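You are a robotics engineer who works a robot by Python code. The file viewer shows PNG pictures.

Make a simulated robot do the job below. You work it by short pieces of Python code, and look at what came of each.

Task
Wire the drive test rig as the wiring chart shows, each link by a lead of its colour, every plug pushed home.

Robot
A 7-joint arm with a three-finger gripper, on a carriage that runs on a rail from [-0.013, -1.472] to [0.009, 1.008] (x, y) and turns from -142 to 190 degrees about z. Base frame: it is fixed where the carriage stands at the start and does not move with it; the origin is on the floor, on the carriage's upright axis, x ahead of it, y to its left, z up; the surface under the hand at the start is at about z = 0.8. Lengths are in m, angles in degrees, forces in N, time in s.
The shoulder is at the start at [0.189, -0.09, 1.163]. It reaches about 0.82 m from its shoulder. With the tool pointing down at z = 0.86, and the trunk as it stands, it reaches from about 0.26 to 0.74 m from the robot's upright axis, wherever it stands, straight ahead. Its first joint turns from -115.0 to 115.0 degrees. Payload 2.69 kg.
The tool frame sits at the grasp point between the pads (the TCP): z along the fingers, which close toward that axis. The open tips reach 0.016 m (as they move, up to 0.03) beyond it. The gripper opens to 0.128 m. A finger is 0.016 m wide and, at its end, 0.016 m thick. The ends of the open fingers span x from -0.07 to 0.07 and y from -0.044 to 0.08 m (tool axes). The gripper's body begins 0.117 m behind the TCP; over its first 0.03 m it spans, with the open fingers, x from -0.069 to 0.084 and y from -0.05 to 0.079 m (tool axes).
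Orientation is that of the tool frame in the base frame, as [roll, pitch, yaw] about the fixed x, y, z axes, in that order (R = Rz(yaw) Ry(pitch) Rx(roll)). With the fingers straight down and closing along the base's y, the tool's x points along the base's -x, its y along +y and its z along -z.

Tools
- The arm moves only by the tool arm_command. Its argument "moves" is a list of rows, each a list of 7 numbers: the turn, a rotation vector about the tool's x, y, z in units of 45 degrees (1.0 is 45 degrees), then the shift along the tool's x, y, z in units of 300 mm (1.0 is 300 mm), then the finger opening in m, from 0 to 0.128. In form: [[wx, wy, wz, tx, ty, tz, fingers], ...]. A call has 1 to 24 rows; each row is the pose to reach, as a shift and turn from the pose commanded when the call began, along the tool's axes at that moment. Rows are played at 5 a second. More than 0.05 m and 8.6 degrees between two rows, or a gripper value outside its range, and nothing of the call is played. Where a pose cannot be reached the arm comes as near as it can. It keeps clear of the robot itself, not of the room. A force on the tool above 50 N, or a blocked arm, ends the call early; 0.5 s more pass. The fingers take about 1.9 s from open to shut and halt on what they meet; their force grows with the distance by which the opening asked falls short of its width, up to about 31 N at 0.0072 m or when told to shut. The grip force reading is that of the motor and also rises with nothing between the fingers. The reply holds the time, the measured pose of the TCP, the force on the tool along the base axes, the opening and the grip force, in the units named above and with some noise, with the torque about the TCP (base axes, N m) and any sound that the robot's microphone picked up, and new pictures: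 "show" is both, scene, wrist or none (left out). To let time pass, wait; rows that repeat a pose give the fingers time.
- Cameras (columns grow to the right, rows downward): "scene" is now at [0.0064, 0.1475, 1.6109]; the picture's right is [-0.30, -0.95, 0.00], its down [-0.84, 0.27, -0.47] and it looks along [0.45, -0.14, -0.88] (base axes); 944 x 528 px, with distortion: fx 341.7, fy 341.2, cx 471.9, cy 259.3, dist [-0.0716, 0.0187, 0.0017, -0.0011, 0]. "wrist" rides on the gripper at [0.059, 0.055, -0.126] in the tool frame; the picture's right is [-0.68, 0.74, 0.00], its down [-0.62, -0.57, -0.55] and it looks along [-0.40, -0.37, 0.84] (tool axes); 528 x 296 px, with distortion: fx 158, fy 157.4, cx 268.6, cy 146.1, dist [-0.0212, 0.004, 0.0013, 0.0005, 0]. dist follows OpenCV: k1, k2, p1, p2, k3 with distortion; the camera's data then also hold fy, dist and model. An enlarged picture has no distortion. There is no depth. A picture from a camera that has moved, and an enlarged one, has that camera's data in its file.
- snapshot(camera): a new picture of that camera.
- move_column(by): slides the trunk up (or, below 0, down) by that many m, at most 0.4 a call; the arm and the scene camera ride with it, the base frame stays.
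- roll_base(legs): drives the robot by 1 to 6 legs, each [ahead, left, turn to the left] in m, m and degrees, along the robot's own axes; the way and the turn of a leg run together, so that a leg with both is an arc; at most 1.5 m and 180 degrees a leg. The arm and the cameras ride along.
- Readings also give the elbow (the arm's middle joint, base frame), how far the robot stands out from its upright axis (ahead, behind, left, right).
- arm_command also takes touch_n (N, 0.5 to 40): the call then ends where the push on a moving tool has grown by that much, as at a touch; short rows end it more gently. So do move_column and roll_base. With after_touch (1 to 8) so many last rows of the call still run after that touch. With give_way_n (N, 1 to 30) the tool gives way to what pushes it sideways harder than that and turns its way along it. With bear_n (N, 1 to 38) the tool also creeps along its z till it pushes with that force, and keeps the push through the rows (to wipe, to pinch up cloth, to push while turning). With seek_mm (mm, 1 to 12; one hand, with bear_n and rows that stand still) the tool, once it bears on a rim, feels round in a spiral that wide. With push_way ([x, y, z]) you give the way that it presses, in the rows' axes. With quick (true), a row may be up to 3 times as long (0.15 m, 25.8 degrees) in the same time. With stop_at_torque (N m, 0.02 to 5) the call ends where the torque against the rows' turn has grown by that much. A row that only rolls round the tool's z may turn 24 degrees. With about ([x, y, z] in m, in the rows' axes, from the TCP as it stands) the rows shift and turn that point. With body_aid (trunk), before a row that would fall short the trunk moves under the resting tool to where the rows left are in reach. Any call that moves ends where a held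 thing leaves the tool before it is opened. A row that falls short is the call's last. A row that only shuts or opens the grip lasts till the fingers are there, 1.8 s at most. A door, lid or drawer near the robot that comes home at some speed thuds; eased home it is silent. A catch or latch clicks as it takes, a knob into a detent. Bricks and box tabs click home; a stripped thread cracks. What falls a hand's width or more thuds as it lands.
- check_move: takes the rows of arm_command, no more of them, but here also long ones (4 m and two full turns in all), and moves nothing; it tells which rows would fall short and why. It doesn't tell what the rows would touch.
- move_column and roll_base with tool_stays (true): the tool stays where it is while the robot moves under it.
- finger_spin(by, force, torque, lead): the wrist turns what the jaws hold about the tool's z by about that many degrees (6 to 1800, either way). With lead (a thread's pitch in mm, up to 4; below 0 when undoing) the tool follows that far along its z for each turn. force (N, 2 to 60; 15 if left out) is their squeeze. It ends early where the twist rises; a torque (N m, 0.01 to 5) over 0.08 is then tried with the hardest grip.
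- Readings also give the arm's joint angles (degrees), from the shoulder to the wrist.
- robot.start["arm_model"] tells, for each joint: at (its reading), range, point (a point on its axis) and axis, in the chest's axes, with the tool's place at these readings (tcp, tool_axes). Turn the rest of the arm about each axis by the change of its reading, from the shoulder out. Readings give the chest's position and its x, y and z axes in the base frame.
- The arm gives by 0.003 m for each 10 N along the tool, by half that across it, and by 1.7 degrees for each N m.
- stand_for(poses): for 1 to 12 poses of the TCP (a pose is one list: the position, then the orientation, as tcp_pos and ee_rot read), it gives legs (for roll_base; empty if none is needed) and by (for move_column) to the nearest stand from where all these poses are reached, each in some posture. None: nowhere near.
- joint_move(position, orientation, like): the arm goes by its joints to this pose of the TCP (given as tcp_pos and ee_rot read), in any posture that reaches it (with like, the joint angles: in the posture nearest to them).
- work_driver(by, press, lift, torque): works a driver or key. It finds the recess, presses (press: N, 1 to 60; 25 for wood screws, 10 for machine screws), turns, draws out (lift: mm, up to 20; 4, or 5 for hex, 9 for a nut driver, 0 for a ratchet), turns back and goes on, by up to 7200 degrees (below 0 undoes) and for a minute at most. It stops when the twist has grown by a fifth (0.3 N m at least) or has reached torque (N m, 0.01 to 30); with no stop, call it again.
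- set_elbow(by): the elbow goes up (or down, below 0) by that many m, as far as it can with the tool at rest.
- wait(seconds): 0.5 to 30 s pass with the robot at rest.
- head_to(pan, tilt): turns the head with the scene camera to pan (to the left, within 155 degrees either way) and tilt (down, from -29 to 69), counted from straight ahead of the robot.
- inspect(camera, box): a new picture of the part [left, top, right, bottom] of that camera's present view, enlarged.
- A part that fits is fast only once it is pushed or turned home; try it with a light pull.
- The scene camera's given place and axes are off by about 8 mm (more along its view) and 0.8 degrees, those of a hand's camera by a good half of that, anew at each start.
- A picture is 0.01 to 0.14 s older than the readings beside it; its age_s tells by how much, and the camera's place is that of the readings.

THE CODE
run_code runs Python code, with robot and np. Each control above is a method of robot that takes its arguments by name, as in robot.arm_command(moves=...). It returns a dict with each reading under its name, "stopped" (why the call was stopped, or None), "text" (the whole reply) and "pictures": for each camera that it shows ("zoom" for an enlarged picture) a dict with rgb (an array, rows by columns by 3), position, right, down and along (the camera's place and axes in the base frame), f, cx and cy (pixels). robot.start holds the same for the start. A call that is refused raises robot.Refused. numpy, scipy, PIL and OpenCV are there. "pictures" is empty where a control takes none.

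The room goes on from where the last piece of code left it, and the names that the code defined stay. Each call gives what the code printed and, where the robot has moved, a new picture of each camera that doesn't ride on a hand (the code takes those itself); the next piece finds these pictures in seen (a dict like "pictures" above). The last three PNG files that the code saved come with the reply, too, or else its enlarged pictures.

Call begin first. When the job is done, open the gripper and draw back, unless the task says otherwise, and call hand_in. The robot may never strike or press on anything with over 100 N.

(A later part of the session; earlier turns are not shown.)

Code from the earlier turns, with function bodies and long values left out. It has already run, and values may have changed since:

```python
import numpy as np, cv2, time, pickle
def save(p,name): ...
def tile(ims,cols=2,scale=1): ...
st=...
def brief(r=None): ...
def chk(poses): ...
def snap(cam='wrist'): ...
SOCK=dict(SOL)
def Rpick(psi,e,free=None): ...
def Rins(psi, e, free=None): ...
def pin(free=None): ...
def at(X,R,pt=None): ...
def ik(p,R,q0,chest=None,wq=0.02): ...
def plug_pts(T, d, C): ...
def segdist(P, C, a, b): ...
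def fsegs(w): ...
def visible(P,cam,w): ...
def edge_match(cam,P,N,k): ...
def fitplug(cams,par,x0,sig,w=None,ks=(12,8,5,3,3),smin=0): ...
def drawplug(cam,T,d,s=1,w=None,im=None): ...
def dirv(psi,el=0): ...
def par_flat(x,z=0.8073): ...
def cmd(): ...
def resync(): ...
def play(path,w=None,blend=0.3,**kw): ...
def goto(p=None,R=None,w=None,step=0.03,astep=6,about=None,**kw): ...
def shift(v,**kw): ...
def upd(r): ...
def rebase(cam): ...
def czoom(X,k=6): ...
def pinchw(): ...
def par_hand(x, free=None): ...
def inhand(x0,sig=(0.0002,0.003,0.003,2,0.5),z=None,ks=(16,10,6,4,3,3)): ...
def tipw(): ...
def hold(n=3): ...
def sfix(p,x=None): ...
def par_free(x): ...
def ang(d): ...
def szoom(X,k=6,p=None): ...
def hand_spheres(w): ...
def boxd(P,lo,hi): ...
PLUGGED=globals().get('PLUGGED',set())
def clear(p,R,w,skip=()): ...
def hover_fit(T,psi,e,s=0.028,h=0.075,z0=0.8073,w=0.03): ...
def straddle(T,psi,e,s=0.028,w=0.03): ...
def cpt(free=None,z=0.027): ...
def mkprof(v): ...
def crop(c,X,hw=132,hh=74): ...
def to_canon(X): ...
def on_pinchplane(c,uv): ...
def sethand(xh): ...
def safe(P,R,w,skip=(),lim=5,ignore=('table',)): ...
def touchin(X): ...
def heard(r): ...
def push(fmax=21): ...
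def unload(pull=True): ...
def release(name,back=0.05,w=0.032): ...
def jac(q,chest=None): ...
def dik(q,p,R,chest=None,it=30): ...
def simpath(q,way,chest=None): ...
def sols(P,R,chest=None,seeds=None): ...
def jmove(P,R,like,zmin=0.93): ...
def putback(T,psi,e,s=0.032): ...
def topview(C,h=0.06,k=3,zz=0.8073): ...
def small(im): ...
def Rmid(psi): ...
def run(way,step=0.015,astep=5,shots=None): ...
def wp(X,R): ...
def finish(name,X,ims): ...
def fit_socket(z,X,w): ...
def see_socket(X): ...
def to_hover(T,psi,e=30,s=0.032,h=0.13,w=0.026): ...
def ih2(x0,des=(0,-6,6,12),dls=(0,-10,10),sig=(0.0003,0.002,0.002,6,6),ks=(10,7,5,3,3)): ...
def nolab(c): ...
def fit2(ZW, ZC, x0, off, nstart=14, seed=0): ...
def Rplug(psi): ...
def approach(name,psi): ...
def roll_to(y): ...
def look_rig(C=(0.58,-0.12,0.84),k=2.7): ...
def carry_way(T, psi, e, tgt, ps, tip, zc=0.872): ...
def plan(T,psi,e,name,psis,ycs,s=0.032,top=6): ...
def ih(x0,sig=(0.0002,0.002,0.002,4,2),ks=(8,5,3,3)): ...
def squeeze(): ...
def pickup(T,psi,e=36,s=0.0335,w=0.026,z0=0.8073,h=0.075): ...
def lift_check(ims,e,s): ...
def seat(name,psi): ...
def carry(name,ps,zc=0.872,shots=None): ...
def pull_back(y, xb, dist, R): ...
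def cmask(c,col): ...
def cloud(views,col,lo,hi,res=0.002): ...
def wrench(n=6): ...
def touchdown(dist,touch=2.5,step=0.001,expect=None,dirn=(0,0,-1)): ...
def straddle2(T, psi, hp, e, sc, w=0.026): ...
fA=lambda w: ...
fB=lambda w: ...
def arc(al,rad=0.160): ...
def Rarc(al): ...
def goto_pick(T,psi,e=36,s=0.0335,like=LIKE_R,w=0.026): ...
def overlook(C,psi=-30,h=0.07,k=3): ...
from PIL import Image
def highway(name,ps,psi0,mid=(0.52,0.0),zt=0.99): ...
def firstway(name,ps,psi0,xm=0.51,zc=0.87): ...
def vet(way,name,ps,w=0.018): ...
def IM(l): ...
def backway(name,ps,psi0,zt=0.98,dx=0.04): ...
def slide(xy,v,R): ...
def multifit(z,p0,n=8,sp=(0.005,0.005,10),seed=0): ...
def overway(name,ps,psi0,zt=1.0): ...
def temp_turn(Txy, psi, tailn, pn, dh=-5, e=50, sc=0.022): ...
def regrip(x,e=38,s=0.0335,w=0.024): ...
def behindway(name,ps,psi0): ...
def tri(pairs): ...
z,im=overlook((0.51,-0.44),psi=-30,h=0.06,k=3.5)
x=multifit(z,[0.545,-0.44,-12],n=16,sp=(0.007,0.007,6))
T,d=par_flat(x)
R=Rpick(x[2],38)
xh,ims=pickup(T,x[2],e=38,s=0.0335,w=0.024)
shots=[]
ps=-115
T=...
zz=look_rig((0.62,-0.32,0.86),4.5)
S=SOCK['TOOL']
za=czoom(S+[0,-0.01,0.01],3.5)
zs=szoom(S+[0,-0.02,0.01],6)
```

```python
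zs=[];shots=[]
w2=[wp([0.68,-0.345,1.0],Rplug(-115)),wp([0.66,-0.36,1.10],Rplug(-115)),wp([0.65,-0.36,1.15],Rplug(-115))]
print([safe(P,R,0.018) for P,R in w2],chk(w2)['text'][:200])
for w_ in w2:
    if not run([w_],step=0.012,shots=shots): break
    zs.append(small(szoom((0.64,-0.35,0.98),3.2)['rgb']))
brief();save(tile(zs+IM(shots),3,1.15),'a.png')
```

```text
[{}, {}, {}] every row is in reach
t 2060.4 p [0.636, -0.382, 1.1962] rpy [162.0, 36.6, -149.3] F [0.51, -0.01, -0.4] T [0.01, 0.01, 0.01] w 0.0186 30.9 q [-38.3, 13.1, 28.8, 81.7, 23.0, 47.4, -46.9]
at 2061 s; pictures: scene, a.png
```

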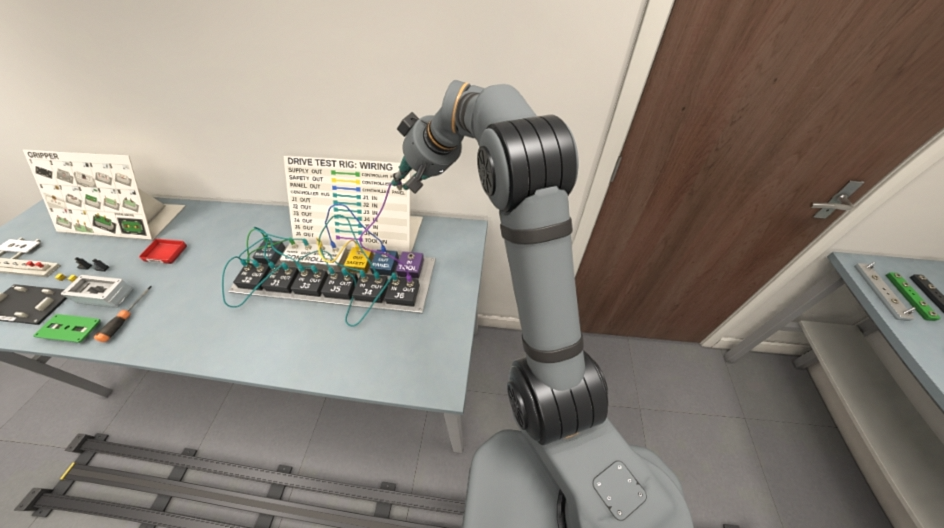

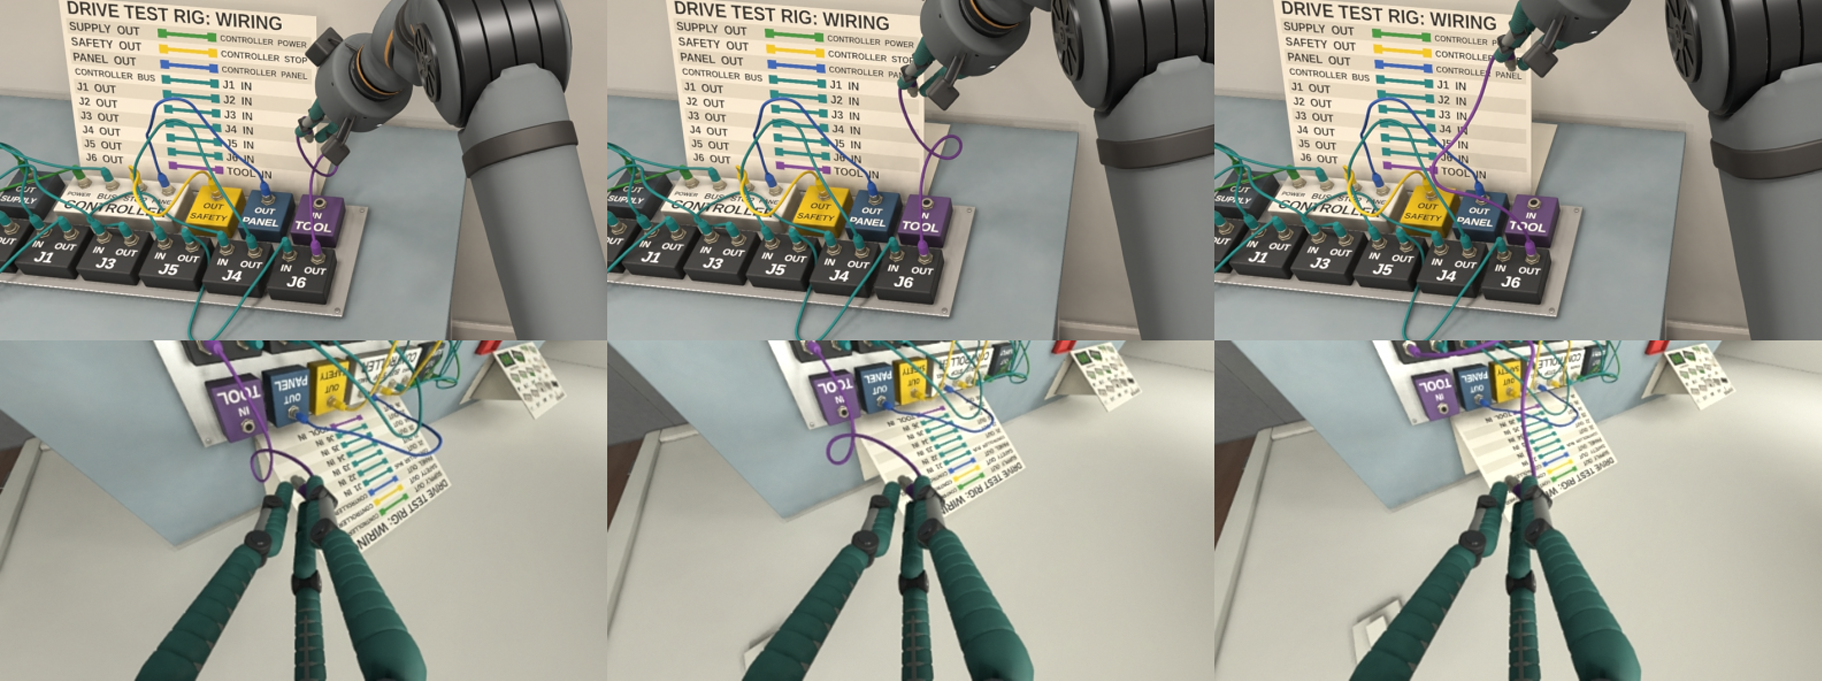

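```python
zs=[];shots=[];ps=-115
w2=[wp([0.67,-0.36,1.05],Rplug(ps)),wp([0.69,-0.35,0.96],Rplug(ps)),wp(S+[0,0,0.027],Rplug(ps))]
if vet(w2,'TOOL',ps):
  for w_ in w2:
    if not run([w_],step=0.01,shots=shots): break
    zs.append(small(szoom((0.64,-0.30,0.92),4)['rgb']))
brief();save(tile(zs+IM(shots),3,1.15),'a.png')
```

```text
-115 [-41.  16.  75.  69.  78.  26. -97.] 0.0 47 26 [{}, {}, {}] {'back': (3, 0)} every row is in reach
t 2069.2 p [0.683, -0.3557, 0.9216] rpy [162.6, 36.2, -148.9] F [-0.07, -0.27, -0.55] T [-0.04, 0.01, -0.01] w 0.018 31.0 q [-39.4, 13.7, 68.1, 73.3, 72.8, 25.4, -91.0]
at 2069 s; pictures: scene, a.png
```

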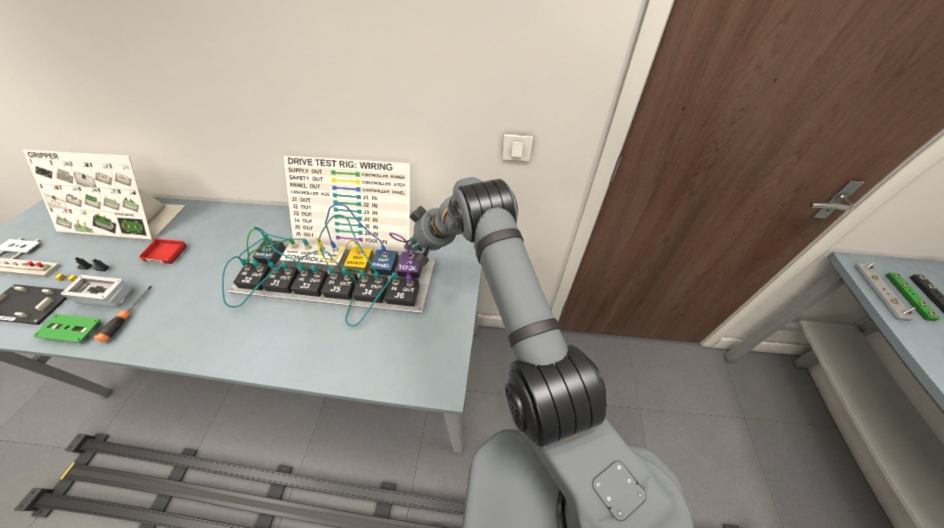

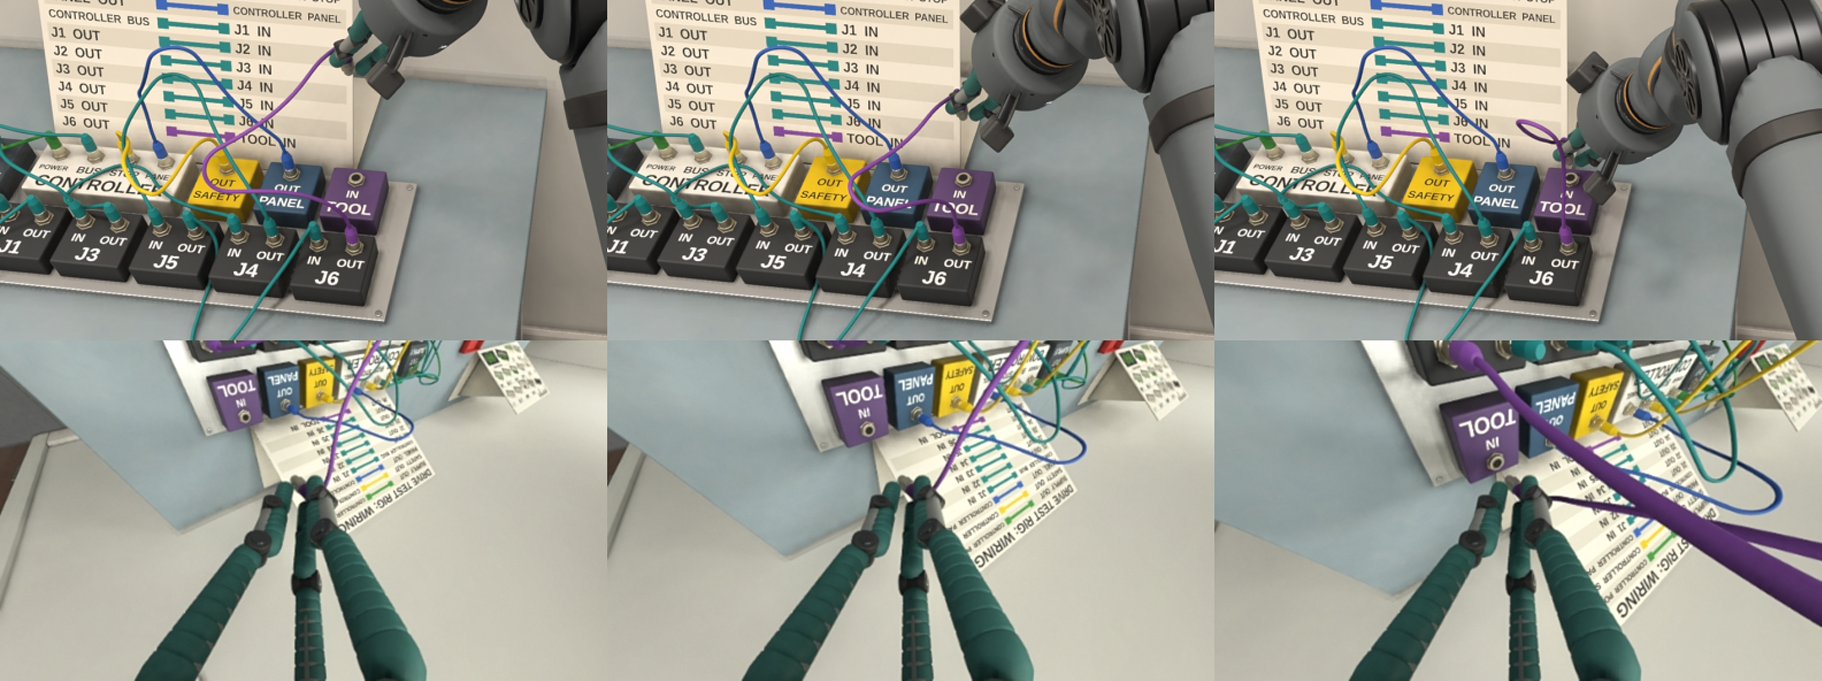

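```python
xq,im=ih(st.xh);ims=[small(im)]
if st.q>0.7 and st.margin>0.004:
    sethand(xq);ok,i2=seat('TOOL',ps);ims+=IM(i2);print(ok);brief()
ims.append(snap()['rgb']);save(tile(ims,2,1.3),'a.png')
```

```text
inhand [-0.     -0.0038  0.0348 40.5875 -3.2762] 52 0.92 tip [-0.002   0.0111  0.0508] contact s 0.0303 margin 0.0075 | 2nd [40.9145 -3.0313] 0.91
inhand [-0.     -0.0037  0.0347 40.6571 -3.1838] 53 0.94 tip [-0.002   0.0112  0.0507] contact s 0.0304 margin 0.0074 | 2nd [40.9597 -2.9923] 0.91
hole [ 0.6941 -0.3314  0.848 ] rim (np.int64(67), array([ 0.6941, -0.3316,  0.848 ]), np.int64(80))
STOPPED: stopped in row 9: the force on the tool changed by as much as was aske
touch tip [ 0.6937 -0.3313  0.847 ] [-0.5, -0.9, 0.7]
SOUND heard: snap
push True -1.1/2.1 -1.3/3.5 -2.2/4.9 -2.5/6.7 -2.8/6.9 -2.5/8.9 -4.7/10.6 -4.9/11.7 -7.8/8.5 -8.2/9.0 -8.2/10.1 -8.2/11.2 [-0.99 -1.72 11.16]
unload -8.2/10.2 -8.3/7.1 -8.3/4.1 -8.2/1.9 -8.3/0.8 -8.2/-1.0 -8.3/-2.7
True
t 2089.9 p [0.6665, -0.3829, 0.925] rpy [159.9, 36.3, -150.7] F [-0.2, -1.3, -0.2] T [-0.02, -0.02, 0.0] w 0.0319 0.0 q [-43.9, 23.0, 65.2, 81.4, 81.2, 30.0, -105.5]
at 2090 s; pictures: scene, a.png
```

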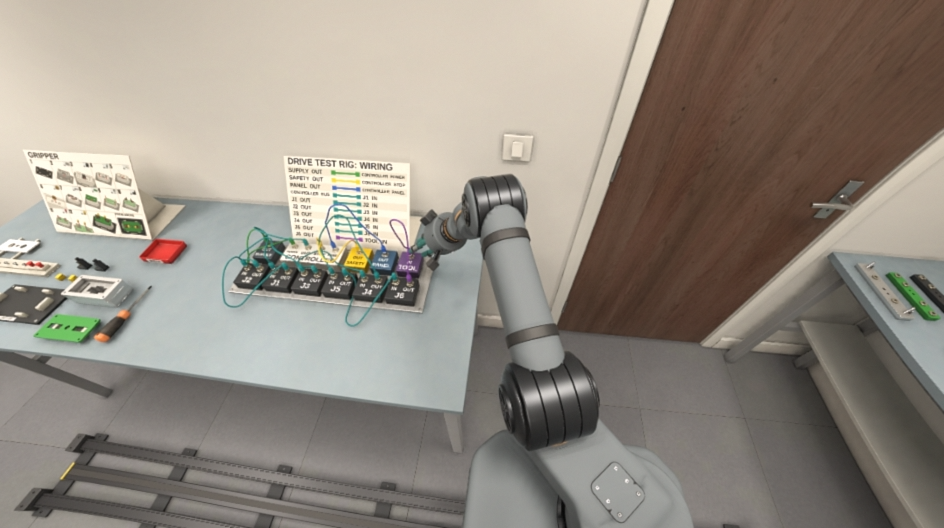

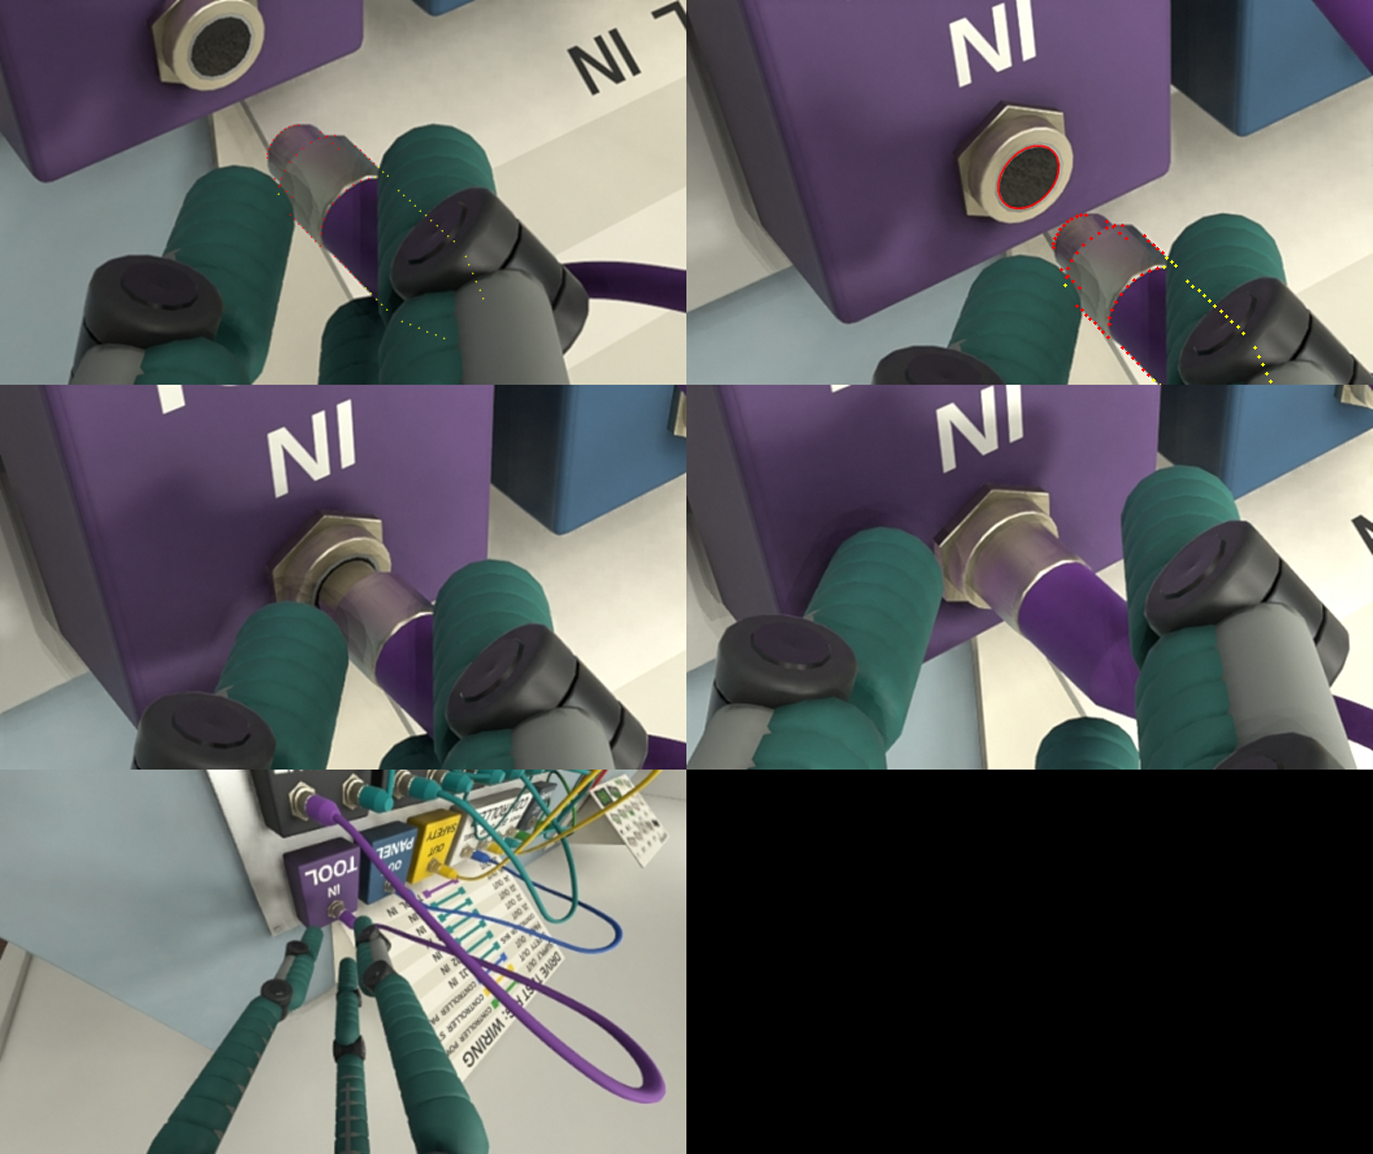

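```python
shift([-0.03,-0.07,0.05],step=0.015);shift([-0.14,-0.03,0.08],step=0.025);brief()
P=np.array([0.40,-0.56,1.10]);R=Rins(-60,0);c=chk([(P,R)])['text'];print(c[:200])
if 'every row' in c: goto(P,R,w=0.026,astep=7)
roll_to(-0.30);brief()
upd(robot.wait(seconds=2))
print(sorted(PLUGGED),len(PLUGGED))
P=np.array([0.38,-0.55,1.10]);R=Rins(-60,0);c=chk([(P,R)])['text'];print(c[:200])
if 'every row' in c: goto(P,R,w=0.026,astep=7);brief()
za=look_rig((0.64,-0.09,0.90),3.3);Image.fromarray(za['rgb']).resize((1416,792),Image.LANCZOS).save('a.png')
zb=szoom((0.64,0.08,0.86),6);zc=szoom((0.64,-0.23,0.86),6)
Image.fromarray(zb['rgb']).resize((1416,792),Image.LANCZOS).save('b.png');Image.fromarray(zc['rgb']).resize((1416,792),Image.LANCZOS).save('c.png')
```

```text
t 2093.7 p [0.4958, -0.4835, 1.0549] rpy [159.9, 36.3, -150.7] F [-0.6, -0.6, -0.5] T [0.01, 0.0, 0.03] w 0.0319 0.0 q [-58.9, 53.8, 24.1, 134.1, 84.3, 39.1, -130.4]
every row is in reach
[-0.0048, -0.3096, -1.6]
t 2099.4 p [0.4043, -0.08, 1.1003] rpy [179.8, 0.1, -89.8] F [0.0, 0.4, 0.8] T [-0.03, -0.01, 0.0] w 0.0253 0.1 q [-51.3, 25.0, 6.9, 123.3, -15.5, 58.4, -81.3]
['BUS', 'CPANEL', 'J1I', 'J1O', 'J2I', 'J2O', 'J3I', 'J3O', 'J4I', 'J4O', 'J5I', 'J5O', 'J6I', 'J6O', 'PANEL', 'POWER', 'SAFETY', 'STOP', 'SUP', 'TOOL'] 20
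every row is in reach
t 2105.1 p [0.3791, -0.5497, 1.1016] rpy [179.8, 0.1, -89.8] F [0.8, -0.1, 0.4] T [-0.02, -0.03, 0.01] w 0.0253 0.0 q [11.7, 36.3, 5.9, 124.4, -15.7, 58.3, -155.4]
at 2106 s; pictures: scene, a.png, b.png, c.png
```

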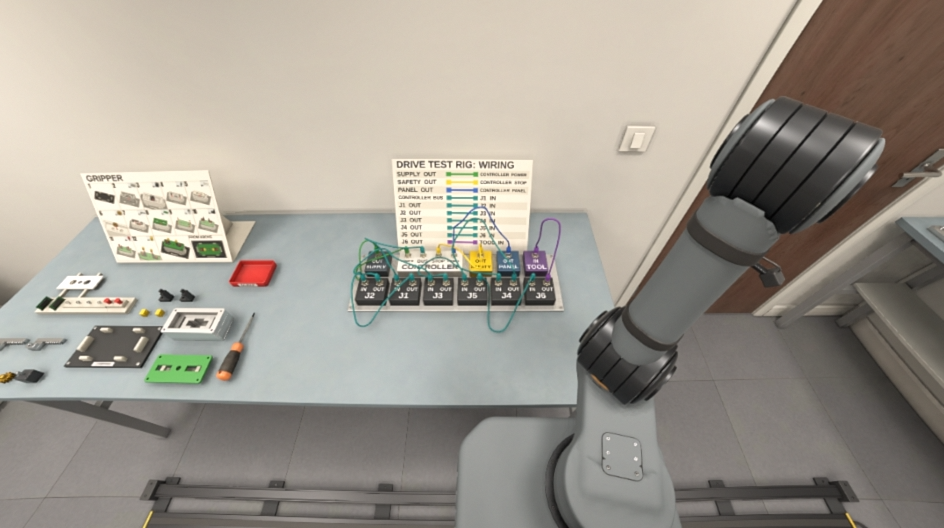

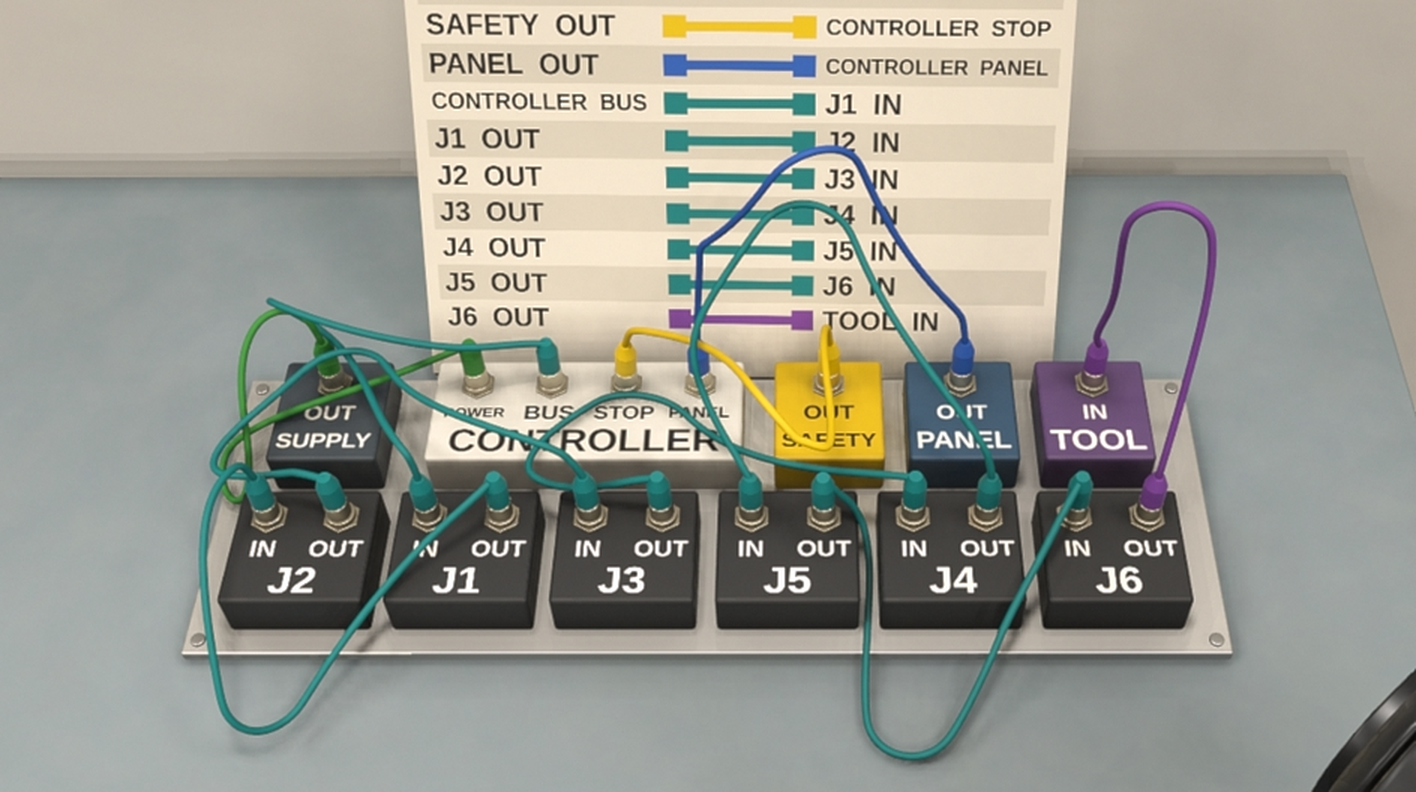

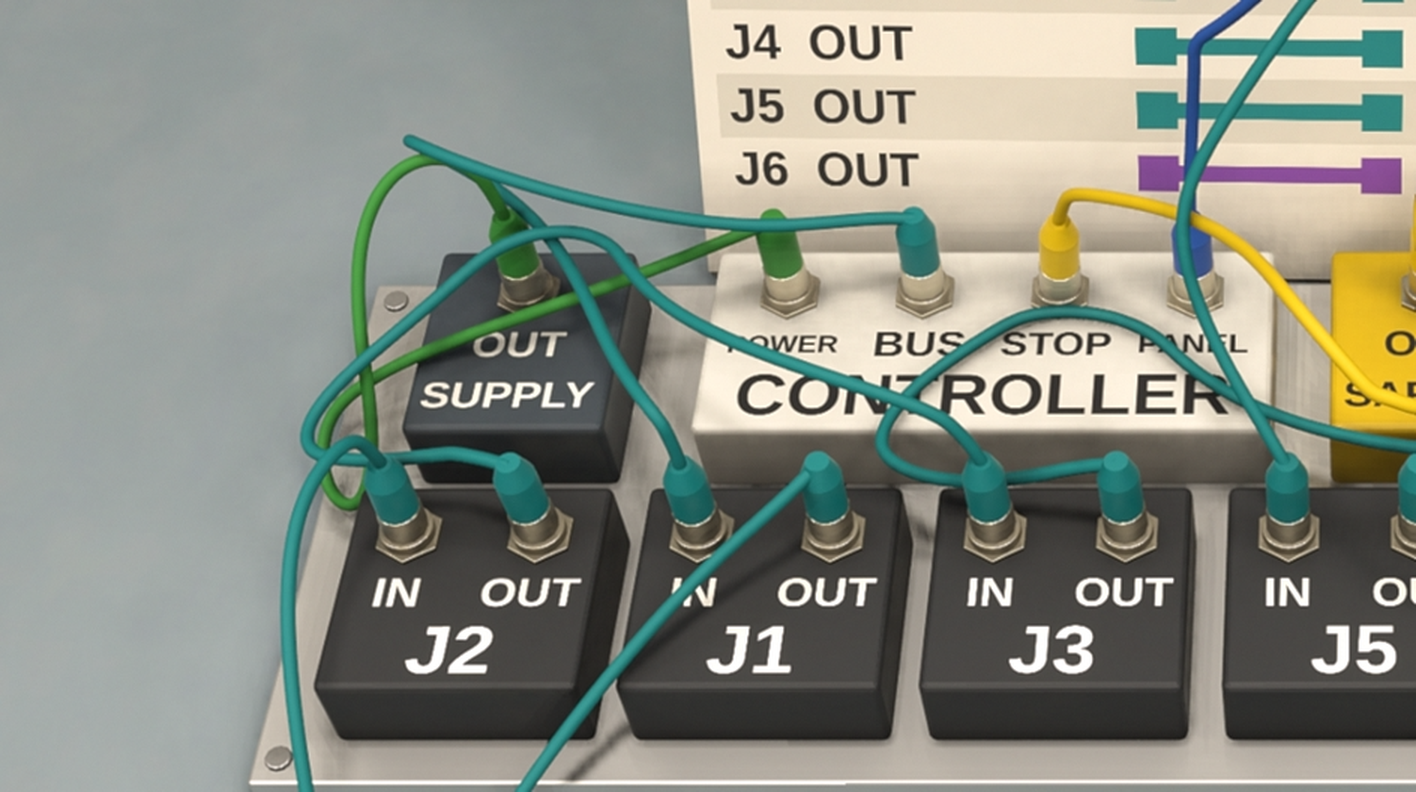

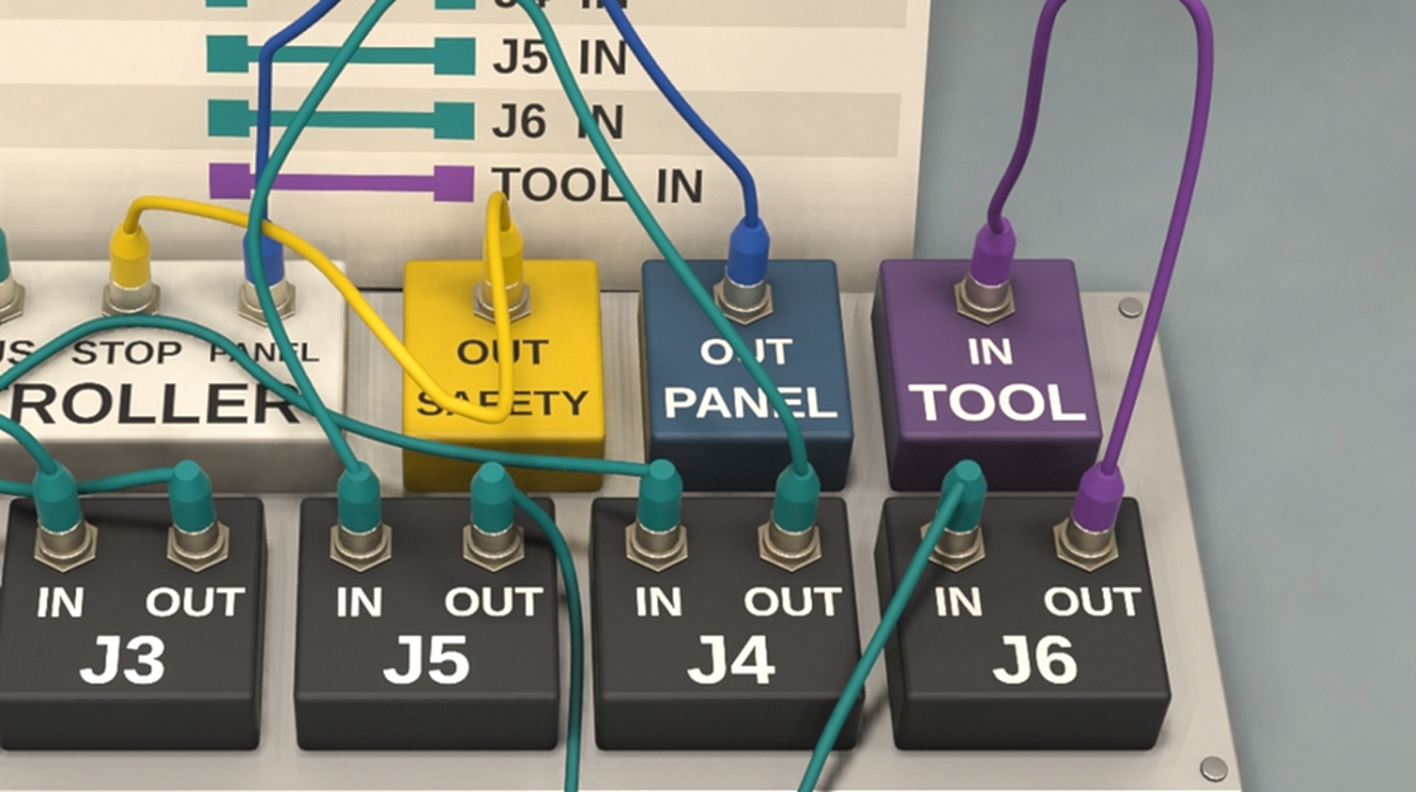

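```python
r = robot.arm_command(moves=[[0,0,0,0,0,0,0.08]]*3, show="scene")
print(r["text"])
```

```text
time_s: 2107.5
tcp_pos: [0.379, -0.5502, 1.1014]
ee_rot: [179.8, 0.1, -89.8]
force: [-0.5, 0.8, 0.6]
mean force: [-0.14, -0.13, -0.08]
torque: [-0.03, 0.02, -0.03]
gripper_width: 0.0806
gripper_force: 0.1
joint angles: [11.6, 36.4, 5.8, 124.5, -15.7, 58.1, -155.3]
elbow: [0.2479, -0.3968, 1.506]
joints allow a turn about the tool's z of: [340.0, -20.0]
trunk travel left (down, up): [-0.84, 0.15]
robot x, y, heading: [-0.0048, -0.3093, -1.6]
stands out: [0.448, 0.219, 1.531, 1.374]
chest position: [-0.0022, -0.3096, 1.2226]
chest axes: [[0.9995, -0.0303, 0.0], [0.0303, 0.9995, 0.0], [0.0, 0.0, 1.0]]
head pan, tilt: [1.1, 51.3]
at 2108 s; pictures: scene
```

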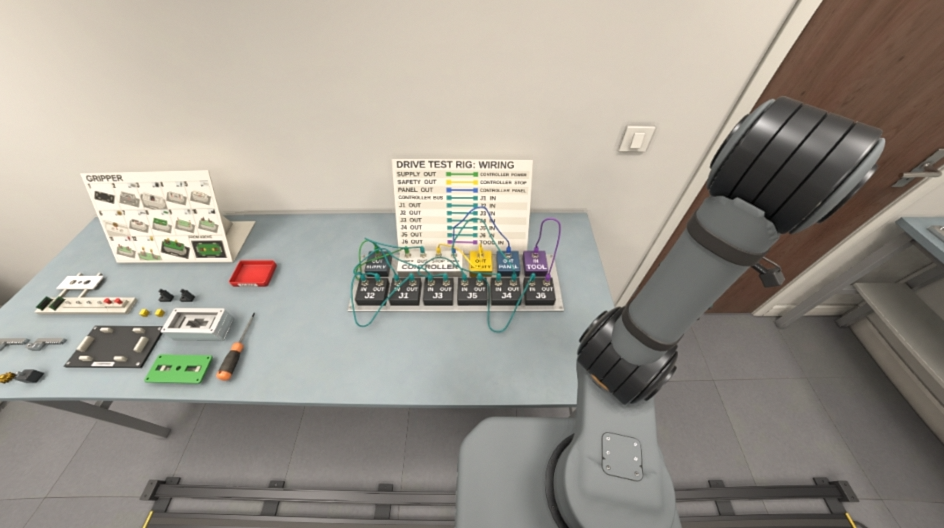

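```python
a = robot.inspect(camera="scene", box=[340,215,470,335])
b = robot.inspect(camera="scene", box=[445,200,575,340])
```

```text
at 2108 s; pictures: 2945_zoom.png, 2946_zoom.png
```

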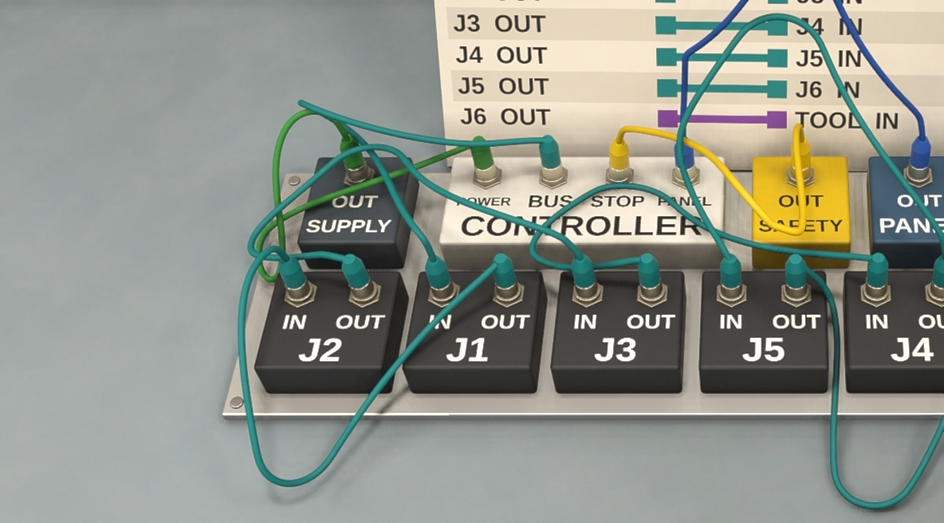

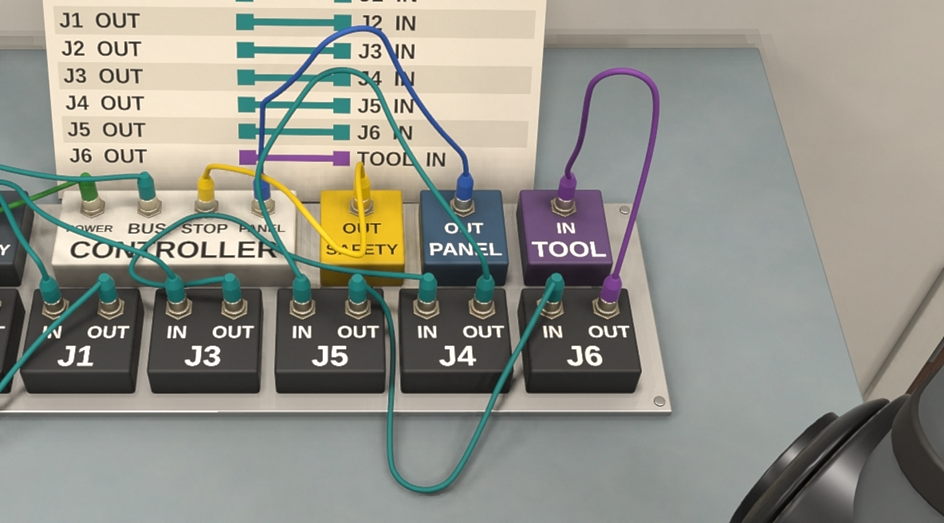

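Request:
hand_in()

```text
Handed in.
```

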